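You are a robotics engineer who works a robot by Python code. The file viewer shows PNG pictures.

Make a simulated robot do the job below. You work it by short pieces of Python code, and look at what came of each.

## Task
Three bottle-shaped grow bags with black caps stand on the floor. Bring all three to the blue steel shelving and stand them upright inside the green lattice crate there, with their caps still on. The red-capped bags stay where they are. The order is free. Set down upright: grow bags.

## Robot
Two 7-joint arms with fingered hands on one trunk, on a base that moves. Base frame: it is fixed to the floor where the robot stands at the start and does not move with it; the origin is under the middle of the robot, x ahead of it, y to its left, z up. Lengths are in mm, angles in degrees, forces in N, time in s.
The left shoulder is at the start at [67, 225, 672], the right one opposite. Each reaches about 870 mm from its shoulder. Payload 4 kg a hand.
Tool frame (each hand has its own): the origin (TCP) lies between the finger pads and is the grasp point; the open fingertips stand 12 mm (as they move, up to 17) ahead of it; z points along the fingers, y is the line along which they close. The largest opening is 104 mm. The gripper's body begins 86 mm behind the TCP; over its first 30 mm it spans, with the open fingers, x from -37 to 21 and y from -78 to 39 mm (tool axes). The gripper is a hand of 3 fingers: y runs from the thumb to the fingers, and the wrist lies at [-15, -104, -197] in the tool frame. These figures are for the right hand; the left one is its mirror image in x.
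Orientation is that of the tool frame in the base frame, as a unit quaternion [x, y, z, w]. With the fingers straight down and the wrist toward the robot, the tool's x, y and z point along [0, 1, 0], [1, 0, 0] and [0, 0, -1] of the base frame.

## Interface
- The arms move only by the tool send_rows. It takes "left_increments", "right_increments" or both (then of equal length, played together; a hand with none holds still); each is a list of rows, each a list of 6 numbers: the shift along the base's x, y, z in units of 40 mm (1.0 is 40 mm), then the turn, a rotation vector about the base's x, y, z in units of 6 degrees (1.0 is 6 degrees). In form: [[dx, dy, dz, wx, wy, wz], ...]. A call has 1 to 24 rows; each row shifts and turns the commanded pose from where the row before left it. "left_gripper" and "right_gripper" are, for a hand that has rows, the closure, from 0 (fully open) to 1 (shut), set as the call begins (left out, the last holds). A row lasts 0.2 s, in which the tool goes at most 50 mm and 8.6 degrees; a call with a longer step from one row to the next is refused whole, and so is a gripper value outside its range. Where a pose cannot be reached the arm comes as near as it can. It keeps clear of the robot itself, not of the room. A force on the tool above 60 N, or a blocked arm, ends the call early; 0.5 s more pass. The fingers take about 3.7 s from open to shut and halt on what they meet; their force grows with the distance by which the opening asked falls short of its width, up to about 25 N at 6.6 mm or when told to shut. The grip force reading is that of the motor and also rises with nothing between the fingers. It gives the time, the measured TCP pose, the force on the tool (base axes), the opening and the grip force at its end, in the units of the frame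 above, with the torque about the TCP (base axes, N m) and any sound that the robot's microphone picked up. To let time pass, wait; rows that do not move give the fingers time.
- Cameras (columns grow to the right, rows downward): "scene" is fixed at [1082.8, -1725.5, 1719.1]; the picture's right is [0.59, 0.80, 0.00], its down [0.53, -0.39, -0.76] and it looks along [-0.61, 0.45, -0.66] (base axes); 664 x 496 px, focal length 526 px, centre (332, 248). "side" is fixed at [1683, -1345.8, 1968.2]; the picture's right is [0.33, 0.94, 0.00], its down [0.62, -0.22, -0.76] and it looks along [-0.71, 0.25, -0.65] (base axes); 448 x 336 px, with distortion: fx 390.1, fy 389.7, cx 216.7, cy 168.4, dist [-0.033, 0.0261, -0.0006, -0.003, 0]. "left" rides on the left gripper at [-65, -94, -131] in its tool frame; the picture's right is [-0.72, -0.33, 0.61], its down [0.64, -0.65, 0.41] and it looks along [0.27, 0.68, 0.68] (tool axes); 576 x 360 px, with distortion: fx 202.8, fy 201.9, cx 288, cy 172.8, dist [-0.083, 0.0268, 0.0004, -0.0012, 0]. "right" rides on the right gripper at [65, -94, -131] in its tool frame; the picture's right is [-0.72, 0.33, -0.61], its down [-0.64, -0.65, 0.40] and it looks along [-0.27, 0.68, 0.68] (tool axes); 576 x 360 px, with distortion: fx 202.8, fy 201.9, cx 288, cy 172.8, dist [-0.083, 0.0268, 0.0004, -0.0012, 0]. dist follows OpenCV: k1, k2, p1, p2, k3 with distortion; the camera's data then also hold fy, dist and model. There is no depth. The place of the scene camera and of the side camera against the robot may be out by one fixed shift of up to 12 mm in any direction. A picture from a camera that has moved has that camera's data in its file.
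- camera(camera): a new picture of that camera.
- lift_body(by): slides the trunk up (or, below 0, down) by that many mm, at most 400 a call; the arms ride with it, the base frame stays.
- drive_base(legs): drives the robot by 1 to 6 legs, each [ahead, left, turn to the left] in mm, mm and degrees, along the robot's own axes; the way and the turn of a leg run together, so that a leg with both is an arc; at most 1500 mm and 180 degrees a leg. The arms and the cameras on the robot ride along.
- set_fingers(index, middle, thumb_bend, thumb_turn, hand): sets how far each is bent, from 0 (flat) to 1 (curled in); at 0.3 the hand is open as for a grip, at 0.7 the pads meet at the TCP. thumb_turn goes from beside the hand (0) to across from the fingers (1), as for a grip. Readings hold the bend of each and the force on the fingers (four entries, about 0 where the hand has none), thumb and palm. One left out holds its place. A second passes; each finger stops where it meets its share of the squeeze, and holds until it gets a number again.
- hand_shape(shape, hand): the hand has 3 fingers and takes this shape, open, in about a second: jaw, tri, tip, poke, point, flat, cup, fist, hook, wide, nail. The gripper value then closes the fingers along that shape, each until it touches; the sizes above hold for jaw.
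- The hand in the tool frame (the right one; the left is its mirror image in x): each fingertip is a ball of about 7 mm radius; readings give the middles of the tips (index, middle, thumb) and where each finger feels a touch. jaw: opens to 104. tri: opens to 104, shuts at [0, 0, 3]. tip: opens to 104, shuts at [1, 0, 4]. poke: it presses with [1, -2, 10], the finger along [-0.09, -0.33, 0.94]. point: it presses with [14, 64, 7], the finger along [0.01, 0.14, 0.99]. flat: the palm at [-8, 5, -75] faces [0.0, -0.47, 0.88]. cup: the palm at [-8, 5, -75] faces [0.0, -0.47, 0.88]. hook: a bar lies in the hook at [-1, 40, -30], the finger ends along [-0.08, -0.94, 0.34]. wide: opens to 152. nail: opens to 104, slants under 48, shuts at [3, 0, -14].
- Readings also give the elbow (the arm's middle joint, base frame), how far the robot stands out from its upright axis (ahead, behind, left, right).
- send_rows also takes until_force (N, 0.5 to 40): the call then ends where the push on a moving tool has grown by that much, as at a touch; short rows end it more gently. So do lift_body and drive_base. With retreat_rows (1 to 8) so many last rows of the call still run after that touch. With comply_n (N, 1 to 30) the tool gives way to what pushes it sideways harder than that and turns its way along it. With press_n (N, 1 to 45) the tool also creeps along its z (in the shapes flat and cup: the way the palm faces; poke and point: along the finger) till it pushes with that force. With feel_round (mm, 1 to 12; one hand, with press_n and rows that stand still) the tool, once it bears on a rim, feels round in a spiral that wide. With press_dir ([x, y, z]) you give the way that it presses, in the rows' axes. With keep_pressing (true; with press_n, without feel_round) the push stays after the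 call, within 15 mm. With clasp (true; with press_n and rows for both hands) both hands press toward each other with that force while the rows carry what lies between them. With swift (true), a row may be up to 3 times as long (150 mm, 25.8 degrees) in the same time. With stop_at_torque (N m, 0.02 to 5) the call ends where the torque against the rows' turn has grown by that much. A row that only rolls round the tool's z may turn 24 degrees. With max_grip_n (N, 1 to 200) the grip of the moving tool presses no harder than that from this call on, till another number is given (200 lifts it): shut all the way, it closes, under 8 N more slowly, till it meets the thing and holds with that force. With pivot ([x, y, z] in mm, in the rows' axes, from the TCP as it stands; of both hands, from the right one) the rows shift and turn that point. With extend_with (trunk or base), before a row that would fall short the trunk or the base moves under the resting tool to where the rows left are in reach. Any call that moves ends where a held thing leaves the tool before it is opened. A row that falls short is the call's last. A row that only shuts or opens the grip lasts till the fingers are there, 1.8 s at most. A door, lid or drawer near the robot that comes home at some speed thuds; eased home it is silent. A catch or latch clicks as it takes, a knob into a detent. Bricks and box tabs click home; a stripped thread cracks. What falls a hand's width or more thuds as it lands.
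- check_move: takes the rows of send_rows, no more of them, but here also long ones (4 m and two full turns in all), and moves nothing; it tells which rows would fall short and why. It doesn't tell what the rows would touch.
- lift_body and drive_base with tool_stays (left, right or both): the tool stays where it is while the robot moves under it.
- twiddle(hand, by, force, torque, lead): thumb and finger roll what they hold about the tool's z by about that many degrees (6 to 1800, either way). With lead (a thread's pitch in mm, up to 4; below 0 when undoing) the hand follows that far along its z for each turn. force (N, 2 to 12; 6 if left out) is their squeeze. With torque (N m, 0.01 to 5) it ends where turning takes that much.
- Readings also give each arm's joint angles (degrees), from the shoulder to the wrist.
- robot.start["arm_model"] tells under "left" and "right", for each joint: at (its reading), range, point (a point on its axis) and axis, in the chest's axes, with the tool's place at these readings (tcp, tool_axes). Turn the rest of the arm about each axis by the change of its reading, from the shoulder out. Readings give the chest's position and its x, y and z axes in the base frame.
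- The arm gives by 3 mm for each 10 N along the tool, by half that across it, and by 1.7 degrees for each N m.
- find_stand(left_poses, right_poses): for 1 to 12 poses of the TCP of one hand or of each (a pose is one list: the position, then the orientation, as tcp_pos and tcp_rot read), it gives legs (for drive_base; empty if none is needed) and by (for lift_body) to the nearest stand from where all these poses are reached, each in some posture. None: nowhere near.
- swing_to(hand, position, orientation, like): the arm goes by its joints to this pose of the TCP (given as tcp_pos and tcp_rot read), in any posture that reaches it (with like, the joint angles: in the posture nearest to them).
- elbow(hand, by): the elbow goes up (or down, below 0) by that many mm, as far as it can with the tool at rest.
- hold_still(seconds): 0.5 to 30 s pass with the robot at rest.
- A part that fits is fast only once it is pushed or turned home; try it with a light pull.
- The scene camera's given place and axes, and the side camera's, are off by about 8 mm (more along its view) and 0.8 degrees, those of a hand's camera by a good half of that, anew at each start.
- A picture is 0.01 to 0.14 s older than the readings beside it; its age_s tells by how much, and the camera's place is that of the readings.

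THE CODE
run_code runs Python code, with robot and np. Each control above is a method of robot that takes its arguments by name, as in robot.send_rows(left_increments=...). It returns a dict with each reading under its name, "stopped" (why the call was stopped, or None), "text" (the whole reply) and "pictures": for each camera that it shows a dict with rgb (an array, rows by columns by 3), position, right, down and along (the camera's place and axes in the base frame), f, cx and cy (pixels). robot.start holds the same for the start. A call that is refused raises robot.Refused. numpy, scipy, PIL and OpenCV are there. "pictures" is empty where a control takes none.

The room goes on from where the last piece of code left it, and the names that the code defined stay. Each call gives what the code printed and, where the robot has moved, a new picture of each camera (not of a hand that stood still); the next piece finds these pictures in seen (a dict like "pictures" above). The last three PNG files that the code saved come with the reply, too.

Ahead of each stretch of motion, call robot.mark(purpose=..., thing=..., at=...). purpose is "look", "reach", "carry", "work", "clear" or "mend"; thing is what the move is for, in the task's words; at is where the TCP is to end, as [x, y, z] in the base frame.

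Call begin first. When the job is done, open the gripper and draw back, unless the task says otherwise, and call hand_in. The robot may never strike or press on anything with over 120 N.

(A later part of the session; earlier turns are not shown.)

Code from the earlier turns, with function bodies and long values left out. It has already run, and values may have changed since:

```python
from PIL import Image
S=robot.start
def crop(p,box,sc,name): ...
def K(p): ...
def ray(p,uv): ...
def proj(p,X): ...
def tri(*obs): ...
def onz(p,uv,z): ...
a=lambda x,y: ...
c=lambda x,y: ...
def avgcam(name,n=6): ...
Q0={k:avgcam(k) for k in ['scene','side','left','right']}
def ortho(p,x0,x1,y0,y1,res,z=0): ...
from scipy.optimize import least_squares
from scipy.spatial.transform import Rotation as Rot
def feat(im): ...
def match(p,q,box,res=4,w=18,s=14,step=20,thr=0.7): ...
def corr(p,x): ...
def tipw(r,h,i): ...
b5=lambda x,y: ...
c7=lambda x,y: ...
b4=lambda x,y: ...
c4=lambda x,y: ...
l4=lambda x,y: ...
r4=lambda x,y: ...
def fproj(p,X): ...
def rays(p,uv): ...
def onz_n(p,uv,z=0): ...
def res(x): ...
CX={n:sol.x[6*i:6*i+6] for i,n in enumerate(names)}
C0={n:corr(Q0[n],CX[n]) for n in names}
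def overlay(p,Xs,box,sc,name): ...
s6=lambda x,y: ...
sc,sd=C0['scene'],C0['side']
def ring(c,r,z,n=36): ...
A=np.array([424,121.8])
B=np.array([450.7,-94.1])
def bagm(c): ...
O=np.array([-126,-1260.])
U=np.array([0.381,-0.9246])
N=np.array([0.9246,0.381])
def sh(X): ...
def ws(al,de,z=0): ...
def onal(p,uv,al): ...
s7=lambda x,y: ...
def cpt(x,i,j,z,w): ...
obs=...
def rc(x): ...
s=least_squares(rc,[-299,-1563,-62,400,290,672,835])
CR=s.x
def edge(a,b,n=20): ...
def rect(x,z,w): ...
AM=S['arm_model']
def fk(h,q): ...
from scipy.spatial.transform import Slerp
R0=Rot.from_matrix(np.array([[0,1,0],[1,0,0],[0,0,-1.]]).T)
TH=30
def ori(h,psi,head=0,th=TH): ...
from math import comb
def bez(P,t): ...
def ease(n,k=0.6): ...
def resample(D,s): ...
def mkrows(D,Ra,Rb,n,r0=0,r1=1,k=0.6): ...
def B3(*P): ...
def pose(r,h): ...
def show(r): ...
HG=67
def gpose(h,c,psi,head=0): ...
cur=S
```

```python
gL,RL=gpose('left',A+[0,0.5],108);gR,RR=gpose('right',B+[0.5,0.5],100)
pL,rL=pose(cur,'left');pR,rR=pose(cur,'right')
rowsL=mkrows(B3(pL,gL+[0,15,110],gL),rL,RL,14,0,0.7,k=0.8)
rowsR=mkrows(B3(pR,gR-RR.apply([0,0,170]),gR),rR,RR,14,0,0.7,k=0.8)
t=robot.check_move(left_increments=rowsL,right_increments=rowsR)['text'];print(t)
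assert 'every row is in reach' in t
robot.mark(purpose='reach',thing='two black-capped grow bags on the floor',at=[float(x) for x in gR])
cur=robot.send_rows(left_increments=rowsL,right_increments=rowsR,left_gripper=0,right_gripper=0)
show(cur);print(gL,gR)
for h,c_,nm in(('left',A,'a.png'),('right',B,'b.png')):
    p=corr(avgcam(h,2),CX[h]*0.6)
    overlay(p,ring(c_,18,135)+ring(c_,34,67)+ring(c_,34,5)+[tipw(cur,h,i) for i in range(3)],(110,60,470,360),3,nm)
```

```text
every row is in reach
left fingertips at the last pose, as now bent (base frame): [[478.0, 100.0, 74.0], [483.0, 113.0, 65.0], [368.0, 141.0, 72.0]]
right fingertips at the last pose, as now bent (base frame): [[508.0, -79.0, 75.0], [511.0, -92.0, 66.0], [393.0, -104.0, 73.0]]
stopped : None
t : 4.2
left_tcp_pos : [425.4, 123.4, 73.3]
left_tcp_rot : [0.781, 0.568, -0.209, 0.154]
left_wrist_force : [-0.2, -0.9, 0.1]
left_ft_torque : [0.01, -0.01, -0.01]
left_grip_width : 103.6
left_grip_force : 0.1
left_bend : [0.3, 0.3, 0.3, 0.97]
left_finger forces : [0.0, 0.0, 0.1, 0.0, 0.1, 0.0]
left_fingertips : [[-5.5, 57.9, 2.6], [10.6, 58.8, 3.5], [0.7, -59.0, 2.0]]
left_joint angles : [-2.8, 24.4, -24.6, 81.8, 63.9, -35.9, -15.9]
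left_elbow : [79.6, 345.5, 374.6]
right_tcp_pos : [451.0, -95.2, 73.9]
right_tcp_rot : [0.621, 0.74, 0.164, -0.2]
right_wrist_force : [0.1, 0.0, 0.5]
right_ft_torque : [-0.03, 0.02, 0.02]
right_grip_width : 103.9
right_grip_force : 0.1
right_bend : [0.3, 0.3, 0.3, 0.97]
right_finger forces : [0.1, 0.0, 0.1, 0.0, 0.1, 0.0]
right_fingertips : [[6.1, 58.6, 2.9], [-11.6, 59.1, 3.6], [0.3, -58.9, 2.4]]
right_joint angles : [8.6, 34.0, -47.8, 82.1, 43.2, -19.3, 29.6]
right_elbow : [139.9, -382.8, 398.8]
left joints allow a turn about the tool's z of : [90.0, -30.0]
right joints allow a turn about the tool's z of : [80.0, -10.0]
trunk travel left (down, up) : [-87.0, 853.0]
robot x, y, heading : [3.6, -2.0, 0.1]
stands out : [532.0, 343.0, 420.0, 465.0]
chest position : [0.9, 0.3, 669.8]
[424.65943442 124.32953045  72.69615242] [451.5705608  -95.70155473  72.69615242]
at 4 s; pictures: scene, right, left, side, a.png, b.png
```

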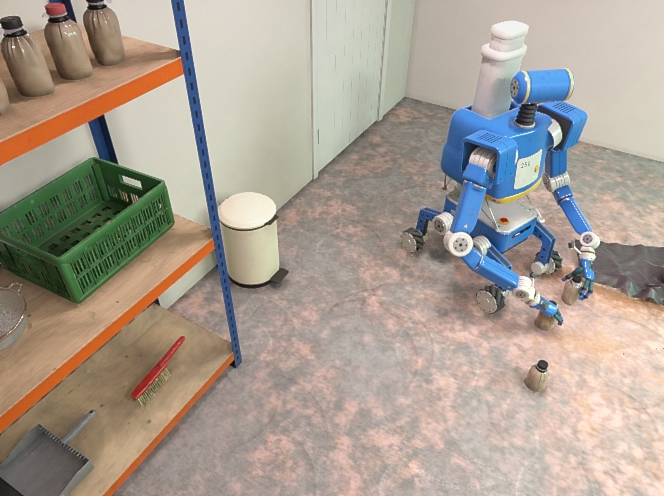

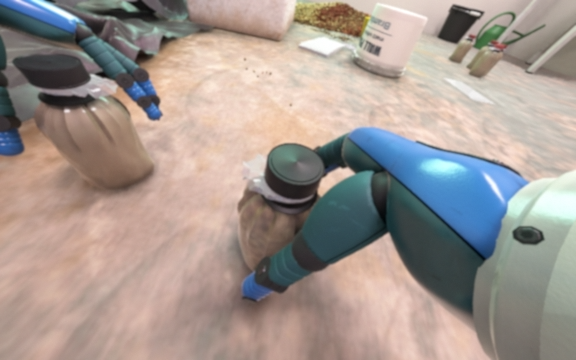

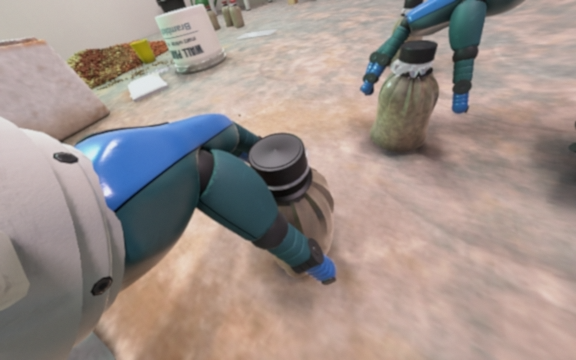

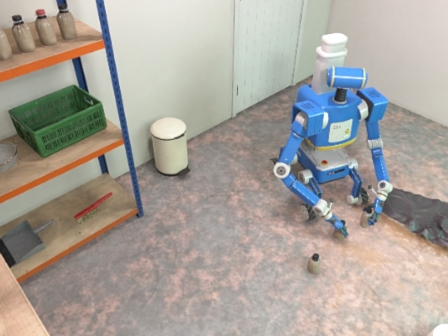

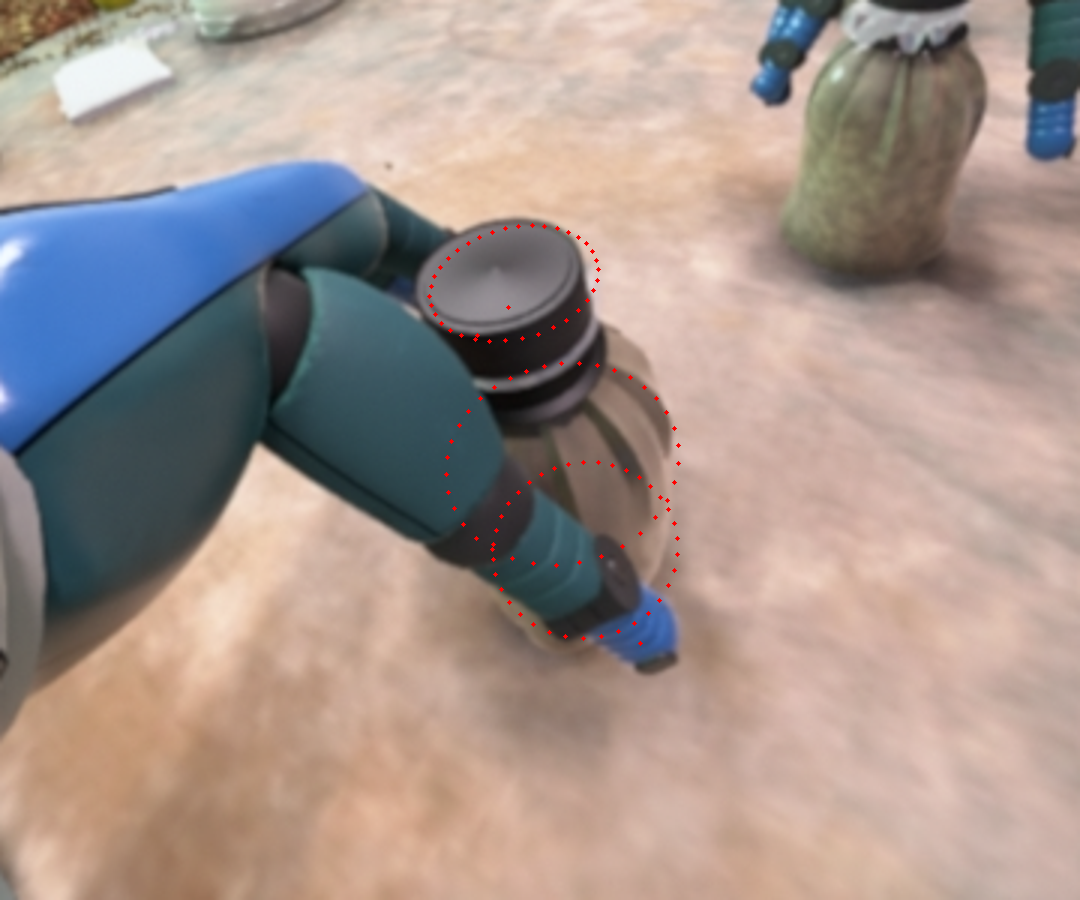

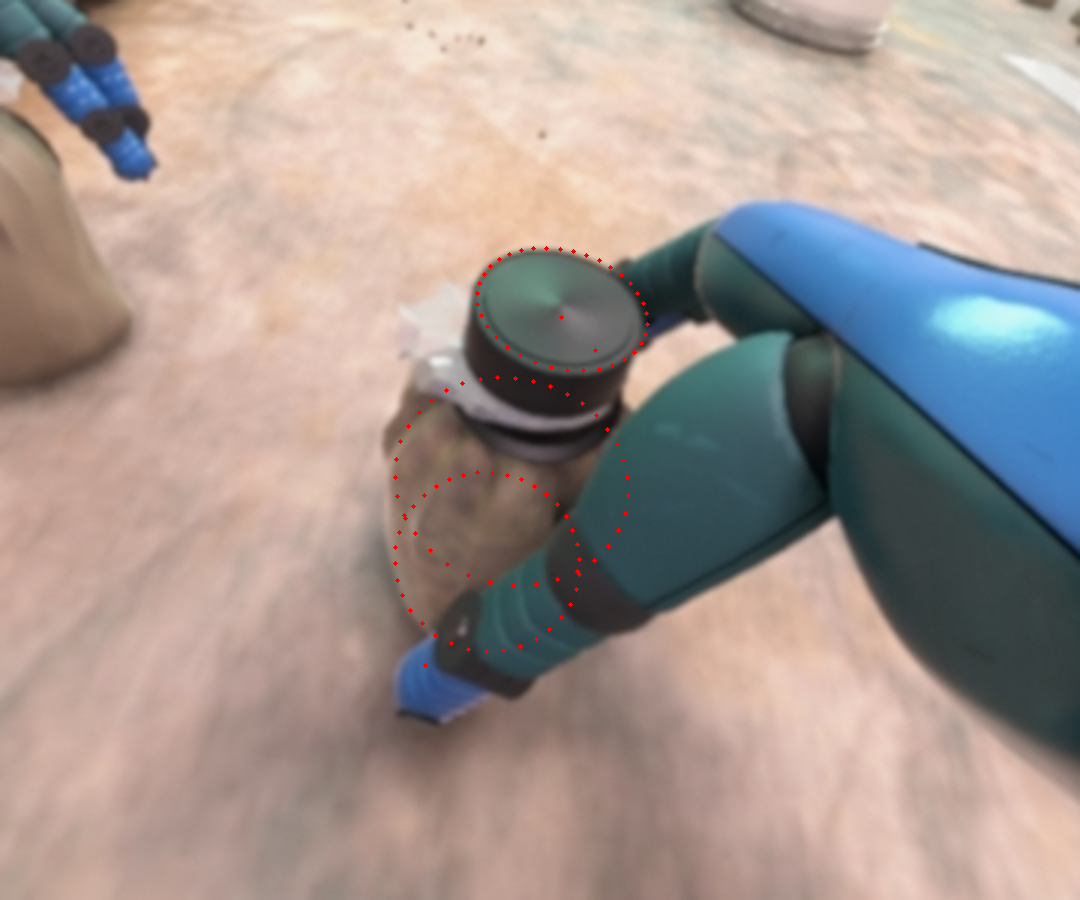

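```python
G={h:corr(avgcam(h,3),CX[h]*0.6) for h in('left','right')}
overlay(G['left'],ring(B,18,135)+ring(B,34,67)+ring(B,34,5)+[tipw(cur,'right',i) for i in range(3)],(340,0,500,170),6,'a.png')
overlay(G['right'],ring(A,18,135)+ring(A,34,67)+ring(A,34,5)+[tipw(cur,'left',i) for i in range(3)],(0,0,200,200),5,'b.png')
print(tri((G['left'],(110+497/3-.5,60+270/3-.5)),(G['right'],(47,61))),tri((G['right'],(110+558/3-.5,60+305/3-.5)),(G['left'],(420,44))))
```

```text
(array([423.3, 124.1, 136.6]), [2.5, 2.5]) (array([451.8, -92.8, 135.1]), [1.7, 1.7])
at 4 s; pictures: a.png, b.png
```

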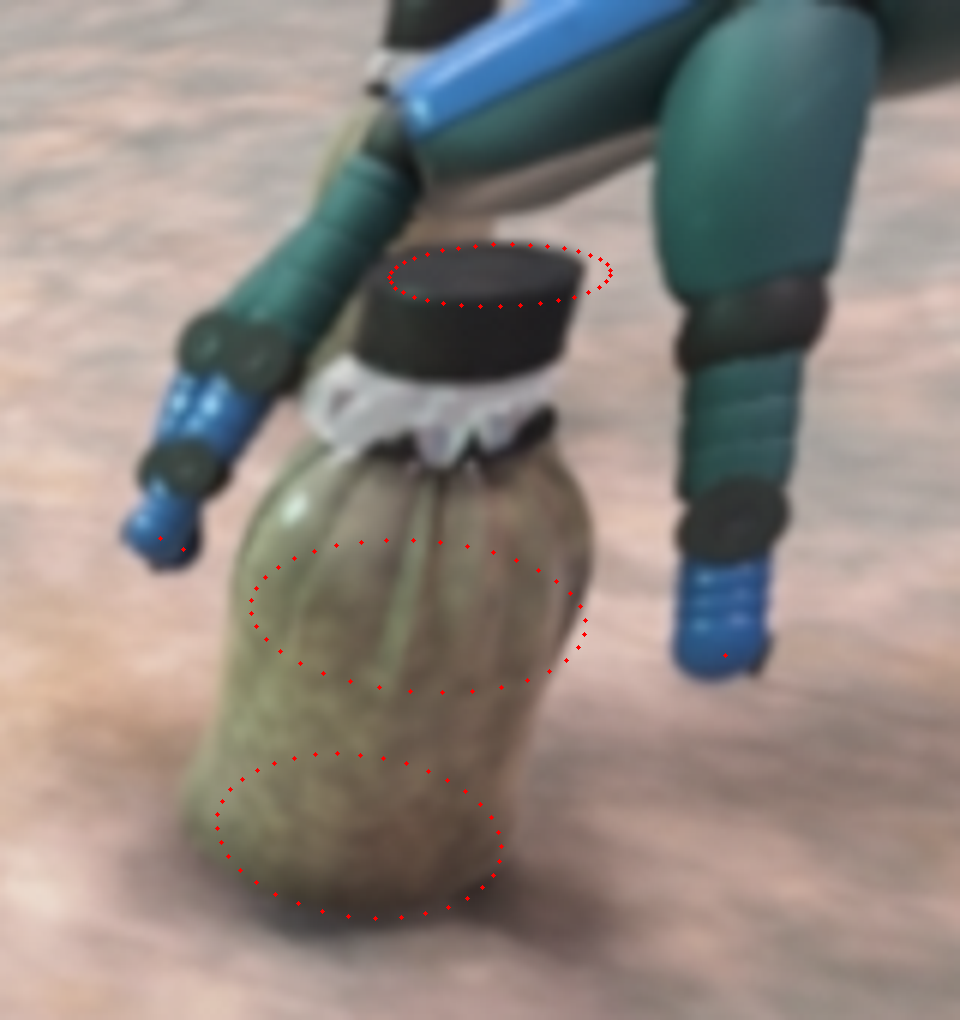

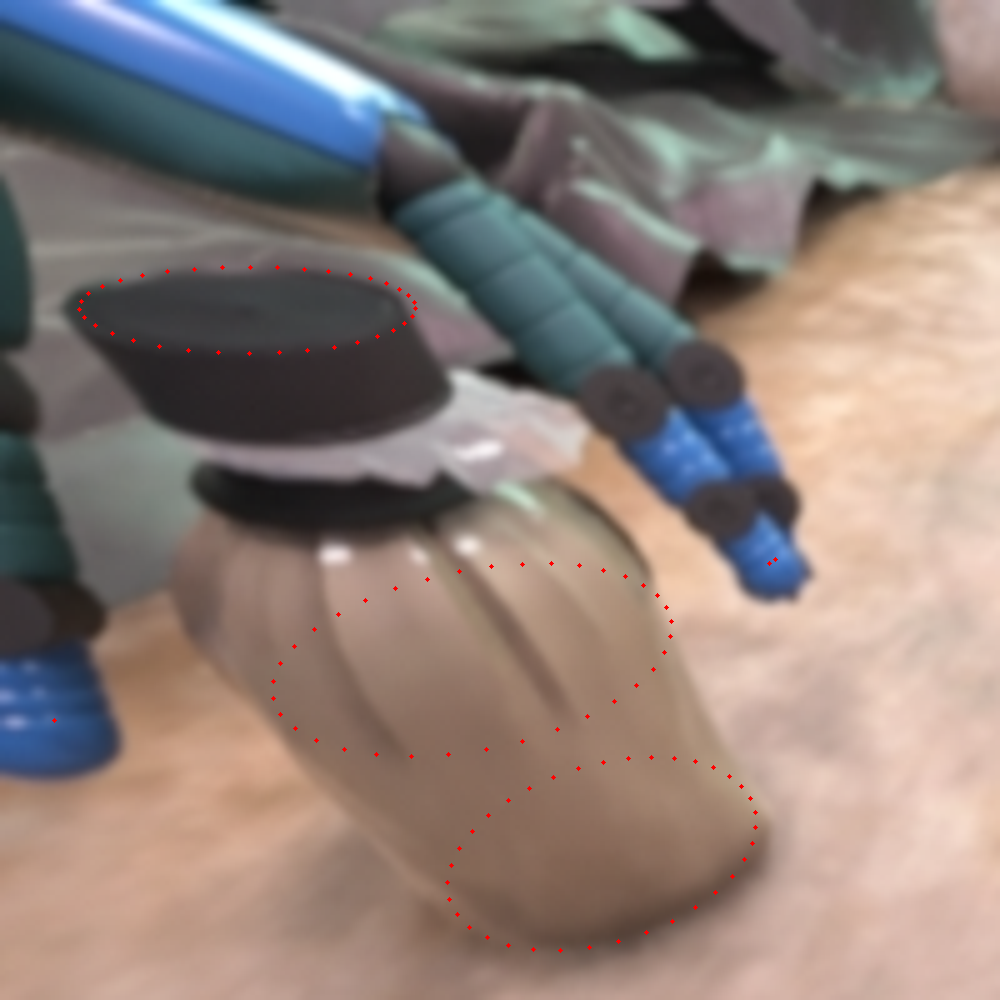

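```python
Z=[0.]*6
def brief(r,hs=('left','right')):
    print('t',r['t'],'stopped',r['stopped'],'base',r.get('robot x, y, heading'),'chest',r.get('chest position'),'out',r.get('stands out'))
    for h in hs:
        print(h,{k[len(h)+1:]:r[k] for k in r if k.startswith(h+'_') and 'shape' not in k})
    for k in r:
        if k not in S and not k.startswith(('left','right')): print(k,r[k])
cur=robot.send_rows(left_increments=[Z],right_increments=[Z],left_gripper=1,right_gripper=1,max_grip_n=15)
brief(cur)
```

```text
t 6.2 stopped None base [3.6, -2.0, 0.1] chest [1.0, 0.3, 669.7] out [525.0, 343.0, 420.0, 465.0]
left {'tcp_pos': [425.2, 123.5, 73.0], 'tcp_rot': [0.781, 0.568, -0.209, 0.154], 'wrist_force': [0.0, -0.7, -1.2], 'mean force': [0.02, -0.08, -0.27], 'ft_torque': [0.02, -0.01, 0.0], 'grip_width': 59.5, 'grip_force': 14.7, 'bend': [0.47, 0.46, 0.48, 1.0], 'finger forces': [7.1, 4.3, 0.0, 0.0, 11.4, 0.0], 'fingertips': [[-6.7, 36.7, 3.4], [10.9, 38.2, 4.5], [0.8, -35.6, 3.6]], 'touch': [[-4.6, 32.8, 4.2], [10.2, 33.1, 4.4], [-0.1, -30.9, 3.5]], 'joint angles': [-2.8, 24.4, -24.6, 81.8, 63.9, -35.9, -15.9], 'elbow': [79.6, 345.5, 374.6]}
right {'tcp_pos': [450.8, -95.2, 73.8], 'tcp_rot': [0.621, 0.74, 0.164, -0.2], 'wrist_force': [0.4, 0.7, 0.5], 'mean force': [-0.03, 0.07, 0.1], 'ft_torque': [0.02, 0.02, 0.02], 'grip_width': 58.7, 'grip_force': 14.6, 'bend': [0.46, 0.47, 0.49, 1.0], 'finger forces': [7.9, 3.6, 0.1, 0.0, 11.3, 0.1], 'fingertips': [[5.9, 38.6, 3.8], [-11.2, 37.4, 4.0], [0.2, -34.9, 2.9]], 'touch': [[5.8, 32.5, 5.0], [-11.0, 31.9, 4.1], [-0.3, -30.0, 3.0]], 'joint angles': [8.5, 34.0, -47.8, 82.1, 43.2, -19.3, 29.6], 'elbow': [135.0, -386.2, 399.4]}
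at 6 s; pictures: scene, right, left, side
```

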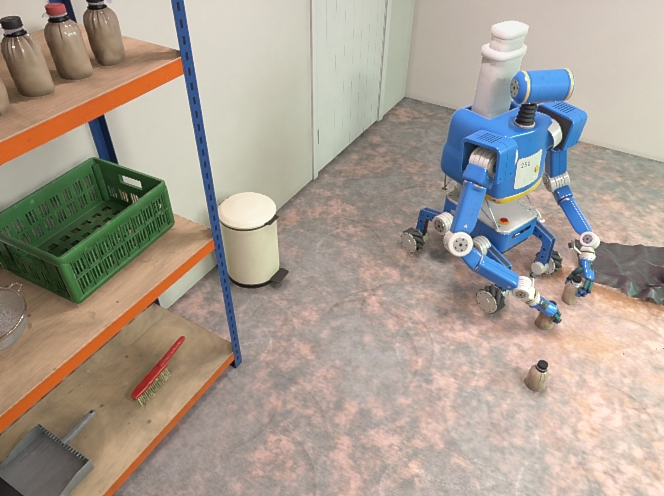

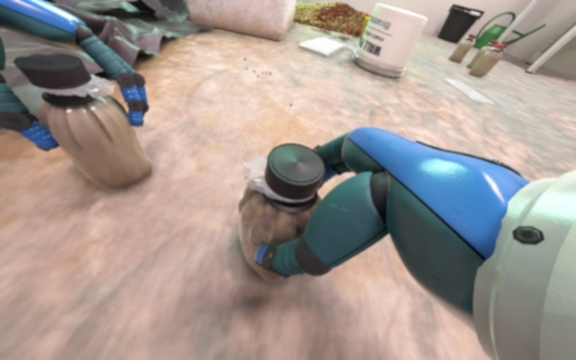

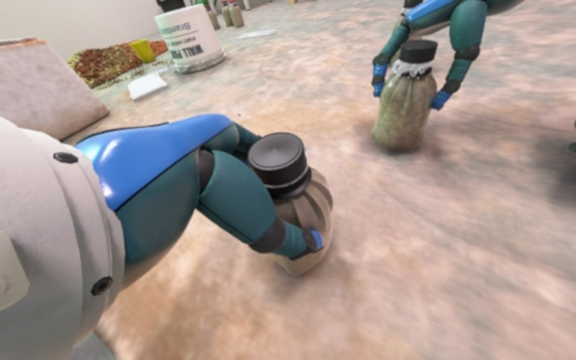

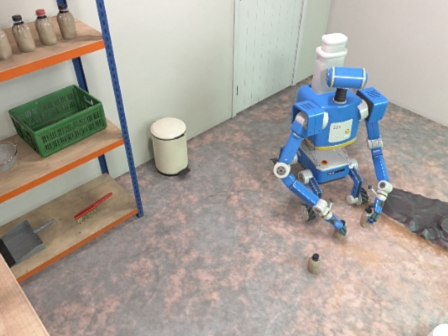

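```python
GRIP={h:pose(cur,h) for h in('left','right')}
GP={h:seen[h] for h in('left','right')}
HEAD=np.degrees(np.arctan2(-N[1],-N[0]));print(HEAD)
STAND=ws(300,445)
def cw(e1,e2,z,CR_=None):
    x=CR if CR_ is None else CR_
    an=np.radians(x[2]);return np.r_[x[:2]+e1*np.array([np.cos(an),np.sin(an)])+e2*np.array([-np.sin(an),np.cos(an)]),z]
def torob(X): return Rot.from_euler('z',-HEAD,degrees=True).apply(X-STAND)-[0,0,400]
def longrows(ps):
    return [[float(v) for v in list((b[0]-a[0])/40)+list(np.degrees((b[1]*a[1].inv()).as_rotvec())/6)] for a,b in zip(ps[:-1],ps[1:])]
for psL,psR in[(58,25),(60,30),(55,20)]:
    seq={}
    for h,ps,e1,cy in(('left',psL,90,90),('right',psR,-95,-190)):
        R=ori(h,ps)
        seq[h]=[GRIP[h],(GRIP[h][0]+[0,0,120],GRIP[h][1]),(np.array([460,cy,540.]),R),(torob(cw(e1,-35,940)),R),(torob(cw(e1,-35,753)),R)]
    print([s_[0].round() for s_ in seq['left']],[s_[0].round() for s_ in seq['right']])
    print(robot.check_move(left_increments=longrows(seq['left']),right_increments=longrows(seq['right']))['text'])
```

```text
-157.60490619124616
[array([425., 124.,  73.]), array([425., 124., 193.]), array([460.,  90., 540.]), array([755.,   5., 540.]), array([755.,   5., 353.])] [array([451., -95.,  74.]), array([451., -95., 194.]), array([ 460., -190.,  540.]), array([ 767., -180.,  540.]), array([ 767., -180.,  353.])]
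left hand would fall short: row 2, 3 (row 2: the arm would meet the robot's body; short by 89.0 mm and 13.0 degrees; another posture of the arm reaches the last pose; with extend_with the robot looks for a place from which the rows are in reach)
right hand would fall short: row 2, 3 (row 2: joint 4 at its end (1 is at the shoulder); short by 125.0 mm and 26.0 degrees; another posture of the arm reaches the last pose; with extend_with the robot looks for a place from which the rows are in reach)
left fingertips at the last pose, as now bent (base frame): [[790.0, 18.0, 353.0], [783.0, 31.0, 345.0], [725.0, -15.0, 351.0]]
right fingertips at the last pose, as now bent (base frame): [[790.0, -211.0, 354.0], [776.0, -217.0, 345.0], [754.0, -147.0, 351.0]]
[array([425., 124.,  73.]), array([425., 124., 193.]), array([460.,  90., 540.]), array([755.,   5., 540.]), array([755.,   5., 353.])] [array([451., -95.,  74.]), array([451., -95., 194.]), array([ 460., -190.,  540.]), array([ 767., -180.,  540.]), array([ 767., -180.,  353.])]
left hand would fall short: row 2, 3 (row 2: the arm would meet the robot's body; short by 85.0 mm and 12.0 degrees; another posture of the arm reaches the last pose; with extend_with the robot looks for a place from which the rows are in reach)
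right hand would fall short: row 2, 3 (row 2: joint 4 at its end (1 is at the shoulder); short by 126.0 mm and 24.0 degrees; another posture of the arm reaches the last pose; with extend_with the robot looks for a place from which the rows are in reach)
left fingertips at the last pose, as now bent (base frame): [[790.0, 17.0, 353.0], [783.0, 30.0, 345.0], [724.0, -14.0, 351.0]]
right fingertips at the last pose, as now bent (base frame): [[793.0, -209.0, 354.0], [779.0, -216.0, 345.0], [751.0, -149.0, 351.0]]
[array([425., 124.,  73.]), array([425., 124., 193.]), array([460.,  90., 540.]), array([755.,   5., 540.]), array([755.,   5., 353.])] [array([451., -95.,  74.]), array([451., -95., 194.]), array([ 460., -190.,  540.]), array([ 767., -180.,  540.]), array([ 767., -180.,  353.])]
left hand would fall short: row 2, 3 (row 2: the arm would meet the robot's body; short by 95.0 mm and 15.0 degrees; another posture of the arm reaches the last pose; with extend_with the robot looks for a place from which the rows are in reach)
right hand would fall short: row 2, 3 (row 2: joint 4 at its end (1 is at the shoulder); short by 120.0 mm and 27.0 degrees; another posture of the arm reaches the last pose; with extend_with the robot looks for a place from which the rows are in reach)
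left fingertips at the last pose, as now bent (base frame): [[789.0, 20.0, 353.0], [781.0, 33.0, 345.0], [726.0, -17.0, 351.0]]
right fingertips at the last pose, as now bent (base frame): [[787.0, -213.0, 354.0], [773.0, -217.0, 345.0], [757.0, -146.0, 351.0]]
at 6 s; pictures: scene, side
```

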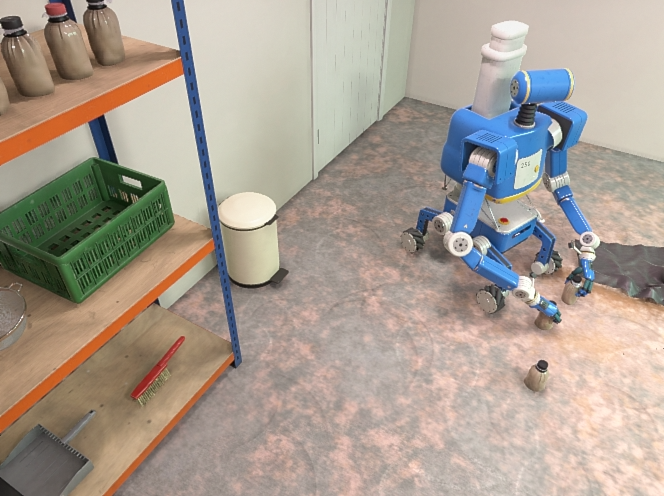

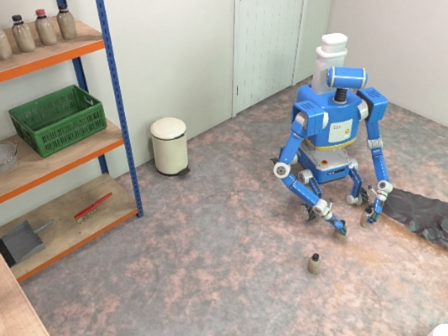

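```python
CH=np.array([1,0.3,669.7])
def ik(h,p,R,q0,w=0.02,j3=None):
    rg=np.array(AM[h]['range'])
    def f(q):
        a,b,_=fk(h,q)
        return np.r_[a-p,200*(Rot.from_matrix(b)*R.inv()).as_rotvec(),w*(q-q0),([] if j3 is None else [q[2]-j3])]
    s=least_squares(f,np.clip(q0,rg[:,0]+1,rg[:,1]-1),bounds=(rg[:,0],rg[:,1]));return s.x,np.linalg.norm(s.fun[:6])
for cx_,cz in[(470,400),(500,420),(520,450)]:
    seq={}
    for h,ps,e1,cy in(('left',58,90,70),('right',28,-95,-170)):
        R=ori(h,ps);Rc=ori(h,ps if h=='left' else 48)
        seq[h]=[GRIP[h],(GRIP[h][0]+[0,0,120],GRIP[h][1]),(np.array([cx_,cy,cz]),Rc),(np.array([cx_+40,cy,540]),Rc),(torob(cw(e1,-35,940)),R),(torob(cw(e1,-35,753)),R)]
        q=np.array(cur[h+'_joint angles'])
        for a_,b_ in zip(seq[h][:-1],seq[h][1:]):
            for u in np.linspace(0,1,5)[1:]:
                q,e=ik(h,a_[0]*(1-u)+b_[0]*u-CH,Slerp([0,1],Rot.concatenate([a_[1],b_[1]]))(u),q)
            print('   ',h,b_[0].round(),q.round(),round(e,1),(fk(h,q)[2][3]+CH).round())
    print(robot.check_move(left_increments=longrows(seq['left']),right_increments=longrows(seq['right']))['text'].split('left fingertips')[0])
```

```text
left [425. 124. 193.] [ -7.  29. -19. 107.  52. -50.   5.] 0.0 [ 60. 373. 385.]
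    left [470  70 400] [ -1.  -6. -23. 135. -19. -91.  54.] 0.0 [ 90. 182. 353.]
    left [510  70 540] [  28.  -15.   -9.  134.  -23. -115.   44.] 0.0 [233. 124. 409.]
    left [755.   5. 540.] [ 60. -10.   7.  73. -15. -84.  56.] 0.0 [351. 123. 525.]
    left [755.   5. 353.] [ 44. -11.   3.  64. -18. -61.  59.] 0.0 [303. 133. 459.]
    right [451. -95. 194.] [  5.  41. -38. 106.  37. -38.  40.] 0.0 [ 120. -418.  419.]
    right [ 470 -170  400] [  2.  22. -18. 141.  -3. -95.  78.] 0.0 [ 110. -337.  373.]
    right [ 510 -170  540] [  33.   40.  -16.  139.   26. -115.   96.] 0.0 [ 270. -403.  486.]
    right [ 767. -180.  540.] [ 60.  28. -26.  77.  12. -95.  98.] 0.0 [ 377. -303.  568.]
    right [ 767. -180.  353.] [ 47.  23. -33.  68.   3. -76. 107.] 0.0 [ 339. -295.  493.]
every row is in reach

    left [425. 124. 193.] [ -7.  29. -19. 107.  52. -50.   5.] 0.0 [ 60. 373. 385.]
    left [500  70 420] [  7.  -4. -20. 132. -16. -95.  56.] 0.0 [139. 193. 358.]
    left [540  70 540] [  32.   -7.   -9.  128.  -14. -114.   52.] 0.0 [261. 163. 415.]
    left [755.   5. 540.] [ 59.  -6.   1.  73. -10. -85.  60.] 0.0 [358. 142. 525.]
    left [755.   5. 353.] [ 44.  -7.  -4.  64. -13. -62.  64.] 0.0 [309. 151. 458.]
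    right [451. -95. 194.] [  5.  41. -38. 106.  37. -38.  40.] 0.0 [ 120. -418.  419.]
    right [ 500 -170  420] [  9.  24. -17. 137.   1. -98.  80.] 0.0 [ 154. -345.  385.]
    right [ 540 -170  540] [  33.   30.  -12.  133.   17. -115.   84.] 0.0 [ 277. -358.  457.]
    right [ 767. -180.  540.] [ 58.  22. -18.  77.   3. -95.  92.] 0.0 [ 375. -280.  548.]
    right [ 767. -180.  353.] [ 45.  18. -25.  68.  -4. -75. 102.] 0.0 [ 330. -276.  476.]
every row is in reach

    left [425. 124. 193.] [ -7.  29. -19. 107.  52. -50.   5.] 0.0 [ 60. 373. 385.]
    left [520  70 450] [  16.   -2.  -18.  130.  -12. -101.   59.] 0.0 [184. 202. 370.]
    left [560  70 540] [  35.   -3.   -9.  124.  -10. -113.   56.] 0.0 [276. 182. 421.]
    left [755.   5. 540.] [ 59.  -3.  -2.  73.  -7. -85.  62.] 0.0 [361. 152. 527.]
    left [755.   5. 353.] [ 45.  -5.  -7.  64. -11. -62.  66.] 0.0 [313. 160. 459.]
    right [451. -95. 194.] [  5.  41. -38. 106.  37. -38.  40.] 0.0 [ 120. -418.  419.]
    right [ 520 -170  450] [  17.   26.  -16.  135.    6. -103.   82.] 0.0 [ 194. -353.  402.]
    right [ 560 -170  540] [  34.   25.  -10.  129.   13. -114.   79.] 0.0 [ 282. -335.  450.]
    right [ 767. -180.  540.] [ 57.  19. -15.  77.  -1. -95.  89.] 0.0 [ 373. -268.  541.]
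    right [ 767. -180.  353.] [ 44.  15. -21.  68.  -7. -75.  99.] 0.0 [ 327. -265.  470.]
every row is in reach
at 6 s; pictures: scene, side
```

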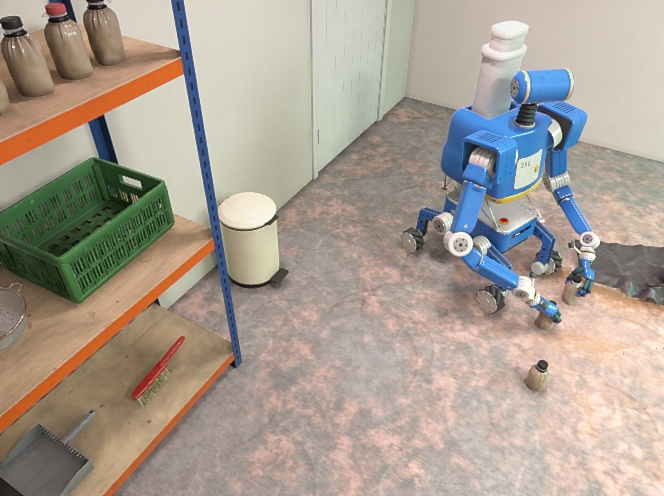

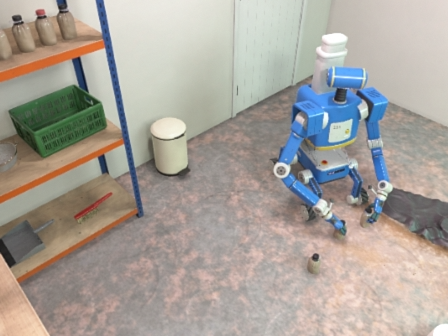

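```python
LIFT=450
def torob(X): return Rot.from_euler('z',-HEAD,degrees=True).apply(X-STAND)-[0,0,LIFT]
seq={}
for h,ps,e1,cy in(('left',58,90,70),('right',28,-95,-170)):
    R=ori(h,ps);Rc=ori(h,ps if h=='left' else 48)
    seq[h]=[GRIP[h],(np.array([470,cy,400]),Rc),(np.array([515,cy,490]),Rc),(torob(cw(e1,-35,940)),R),(torob(cw(e1,-35,745)),R)]
t=robot.check_move(left_increments=longrows(seq['left']),right_increments=longrows(seq['right']))['text'];print(t)
assert 'every row is in reach' in t
robot.mark(purpose='carry',thing='two black-capped grow bags',at=[470.,-170.,850.])
cur=robot.lift_body(by=50);brief(cur)
ok=cur['stopped'] is None and all(55<cur[h+'_grip_width']<63 and cur[h+'_wrist_force'][2]>-6.5 for h in('left','right'))
if ok:
    cur=robot.lift_body(by=400);brief(cur)
    ok=cur['stopped'] is None and all(55<cur[h+'_grip_width']<63 for h in('left','right'))
if ok:
    pL,rL=pose(cur,'left');pR,rR=pose(cur,'right')
    rowsL=mkrows(B3(pL,[470,70,850]),rL,ori('left',58),14)
    rowsR=mkrows(B3(pR,[470,-170,850]),rR,ori('right',48),14)
    t=robot.check_move(left_increments=rowsL,right_increments=rowsR)['text'];print(t)
    assert 'every row is in reach' in t
    cur=robot.send_rows(left_increments=rowsL,right_increments=rowsR);brief(cur)
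```

```text
every row is in reach
left fingertips at the last pose, as now bent (base frame): [[790.0, 18.0, 295.0], [783.0, 31.0, 287.0], [725.0, -15.0, 293.0]]
right fingertips at the last pose, as now bent (base frame): [[792.0, -210.0, 296.0], [778.0, -216.0, 287.0], [752.0, -148.0, 293.0]]
t 7.5 stopped None base [3.6, -2.0, 0.1] chest [2.1, 0.5, 721.3] out [523.0, 343.0, 419.0, 465.0]
left {'tcp_pos': [425.3, 123.7, 123.2], 'tcp_rot': [0.781, 0.569, -0.21, 0.153], 'wrist_force': [-0.2, 0.7, -3.1], 'ft_torque': [-0.01, -0.03, 0.03], 'grip_width': 52.8, 'grip_force': 14.8, 'bend': [0.49, 0.49, 0.5, 1.0], 'finger forces': [7.3, 4.2, 0.1, 0.0, 12.2, 0.1], 'fingertips': [[-5.0, 33.3, 4.0], [11.2, 34.7, 4.4], [0.4, -34.3, 2.5]], 'touch': [[-4.0, 29.2, 3.9], [10.4, 30.1, 4.7], [0.2, -28.0, 3.5]], 'joint angles': [-2.9, 24.1, -24.4, 81.8, 63.8, -36.1, -16.1], 'elbow': [80.3, 343.2, 422.7]}
right {'tcp_pos': [451.7, -96.9, 125.6], 'tcp_rot': [0.622, 0.74, 0.162, -0.199], 'wrist_force': [-0.2, -0.4, -2.9], 'ft_torque': [-0.01, -0.01, 0.0], 'grip_width': 51.4, 'grip_force': 15.0, 'bend': [0.49, 0.5, 0.51, 1.0], 'finger forces': [7.3, 4.2, 0.1, 0.0, 11.6, 0.0], 'fingertips': [[6.7, 34.2, 4.0], [-11.2, 33.4, 3.8], [-0.8, -32.5, 3.4]], 'touch': [[6.3, 29.3, 5.2], [-11.1, 29.1, 4.8], [-1.2, -26.8, 3.1]], 'joint angles': [8.6, 34.0, -47.8, 82.1, 43.4, -19.3, 29.4], 'elbow': [138.4, -384.8, 449.9]}
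at 7 s; pictures: scene, right, left, side
```

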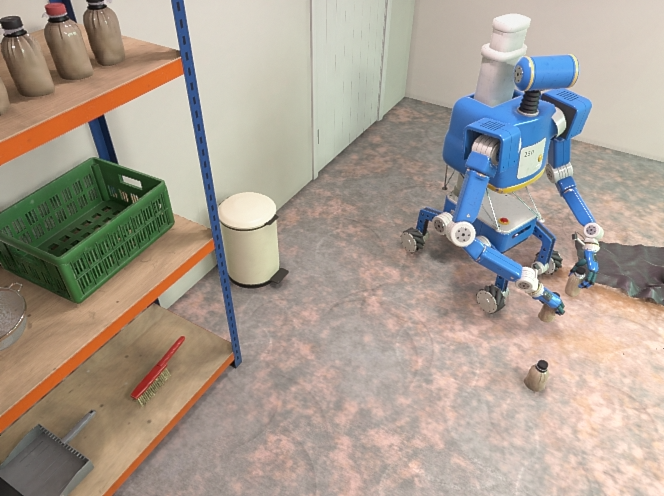

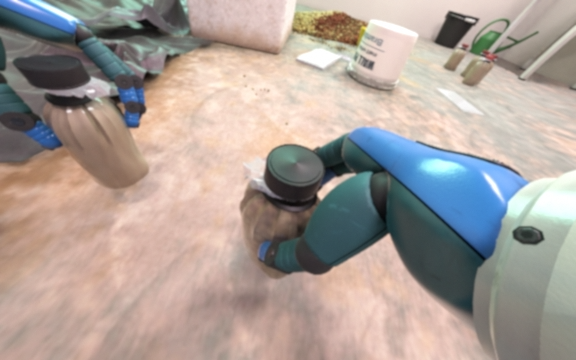

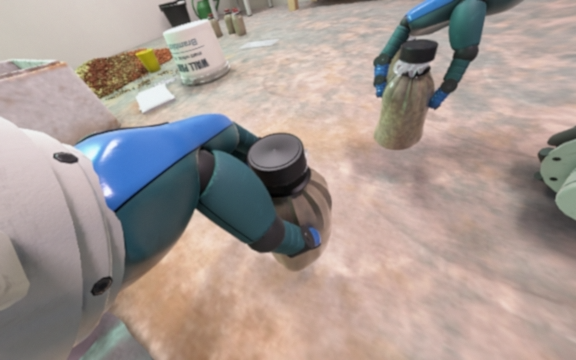

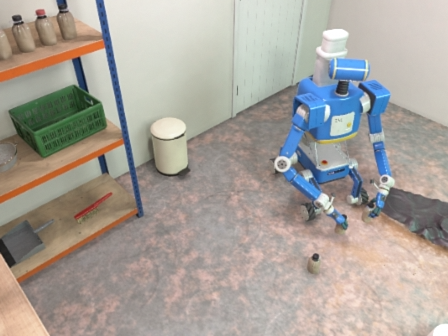

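```python
before={h:seen[h] for h in('left','right')}
cur=robot.hold_still(seconds=0.6);brief(cur)
now={h:avgcam(h,2) for h in('left','right')}
def multi(ps,box,sc,name):
    ims=[np.array(Image.fromarray(p['rgb']).crop(box).resize(((box[2]-box[0])*sc,(box[3]-box[1])*sc),Image.BICUBIC)) for p in ps]
    Image.fromarray(np.hstack(ims)).save(name)
multi([GP['left'],before['left'],now['left']],(360,25,470,165),5,'a.png')
multi([GP['right'],now['right']],(0,40,170,200),5,'b.png')
multi([GP['right'],now['right']],(220,130,350,290),6,'c.png')
```

```text
t 8.1 stopped None base [3.6, -2.0, 0.1] chest [2.1, 0.5, 721.3] out [523.0, 343.0, 419.0, 465.0]
left {'tcp_pos': [425.3, 123.9, 123.4], 'tcp_rot': [0.781, 0.569, -0.21, 0.153], 'wrist_force': [-0.3, 0.8, -2.1], 'mean force': [-0.18, 0.17, -2.8], 'ft_torque': [-0.01, -0.01, 0.03], 'grip_width': 52.4, 'grip_force': 15.4, 'bend': [0.49, 0.49, 0.51, 1.0], 'finger forces': [7.2, 4.2, 0.0, 0.1, 12.0, 0.0], 'fingertips': [[-5.0, 33.3, 4.0], [11.2, 34.7, 4.4], [-0.1, -33.2, 2.7]], 'touch': [[-3.6, 28.1, 4.3], [9.8, 30.0, 4.5], [0.0, -27.7, 3.4]], 'joint angles': [-3.0, 24.1, -24.4, 81.8, 63.8, -36.1, -16.1], 'elbow': [80.3, 343.2, 422.7]}
right {'tcp_pos': [451.8, -96.8, 125.2], 'tcp_rot': [0.622, 0.74, 0.162, -0.199], 'wrist_force': [0.5, 0.4, -3.0], 'mean force': [0.27, 0.16, -2.46], 'ft_torque': [-0.03, 0.0, 0.03], 'grip_width': 50.8, 'grip_force': 14.8, 'bend': [0.49, 0.5, 0.51, 1.0], 'finger forces': [7.6, 3.9, 0.1, 0.0, 11.6, 0.2], 'fingertips': [[6.7, 34.2, 4.0], [-11.2, 33.4, 3.8], [-0.3, -32.9, 2.5]], 'touch': [[5.8, 30.4, 5.1], [-11.3, 28.5, 3.9], [-1.4, -26.8, 3.0]], 'joint angles': [8.6, 34.0, -47.8, 82.0, 43.3, -19.3, 29.4], 'elbow': [141.4, -381.3, 449.4]}
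at 8 s; pictures: scene, side, a.png, b.png, c.png
```

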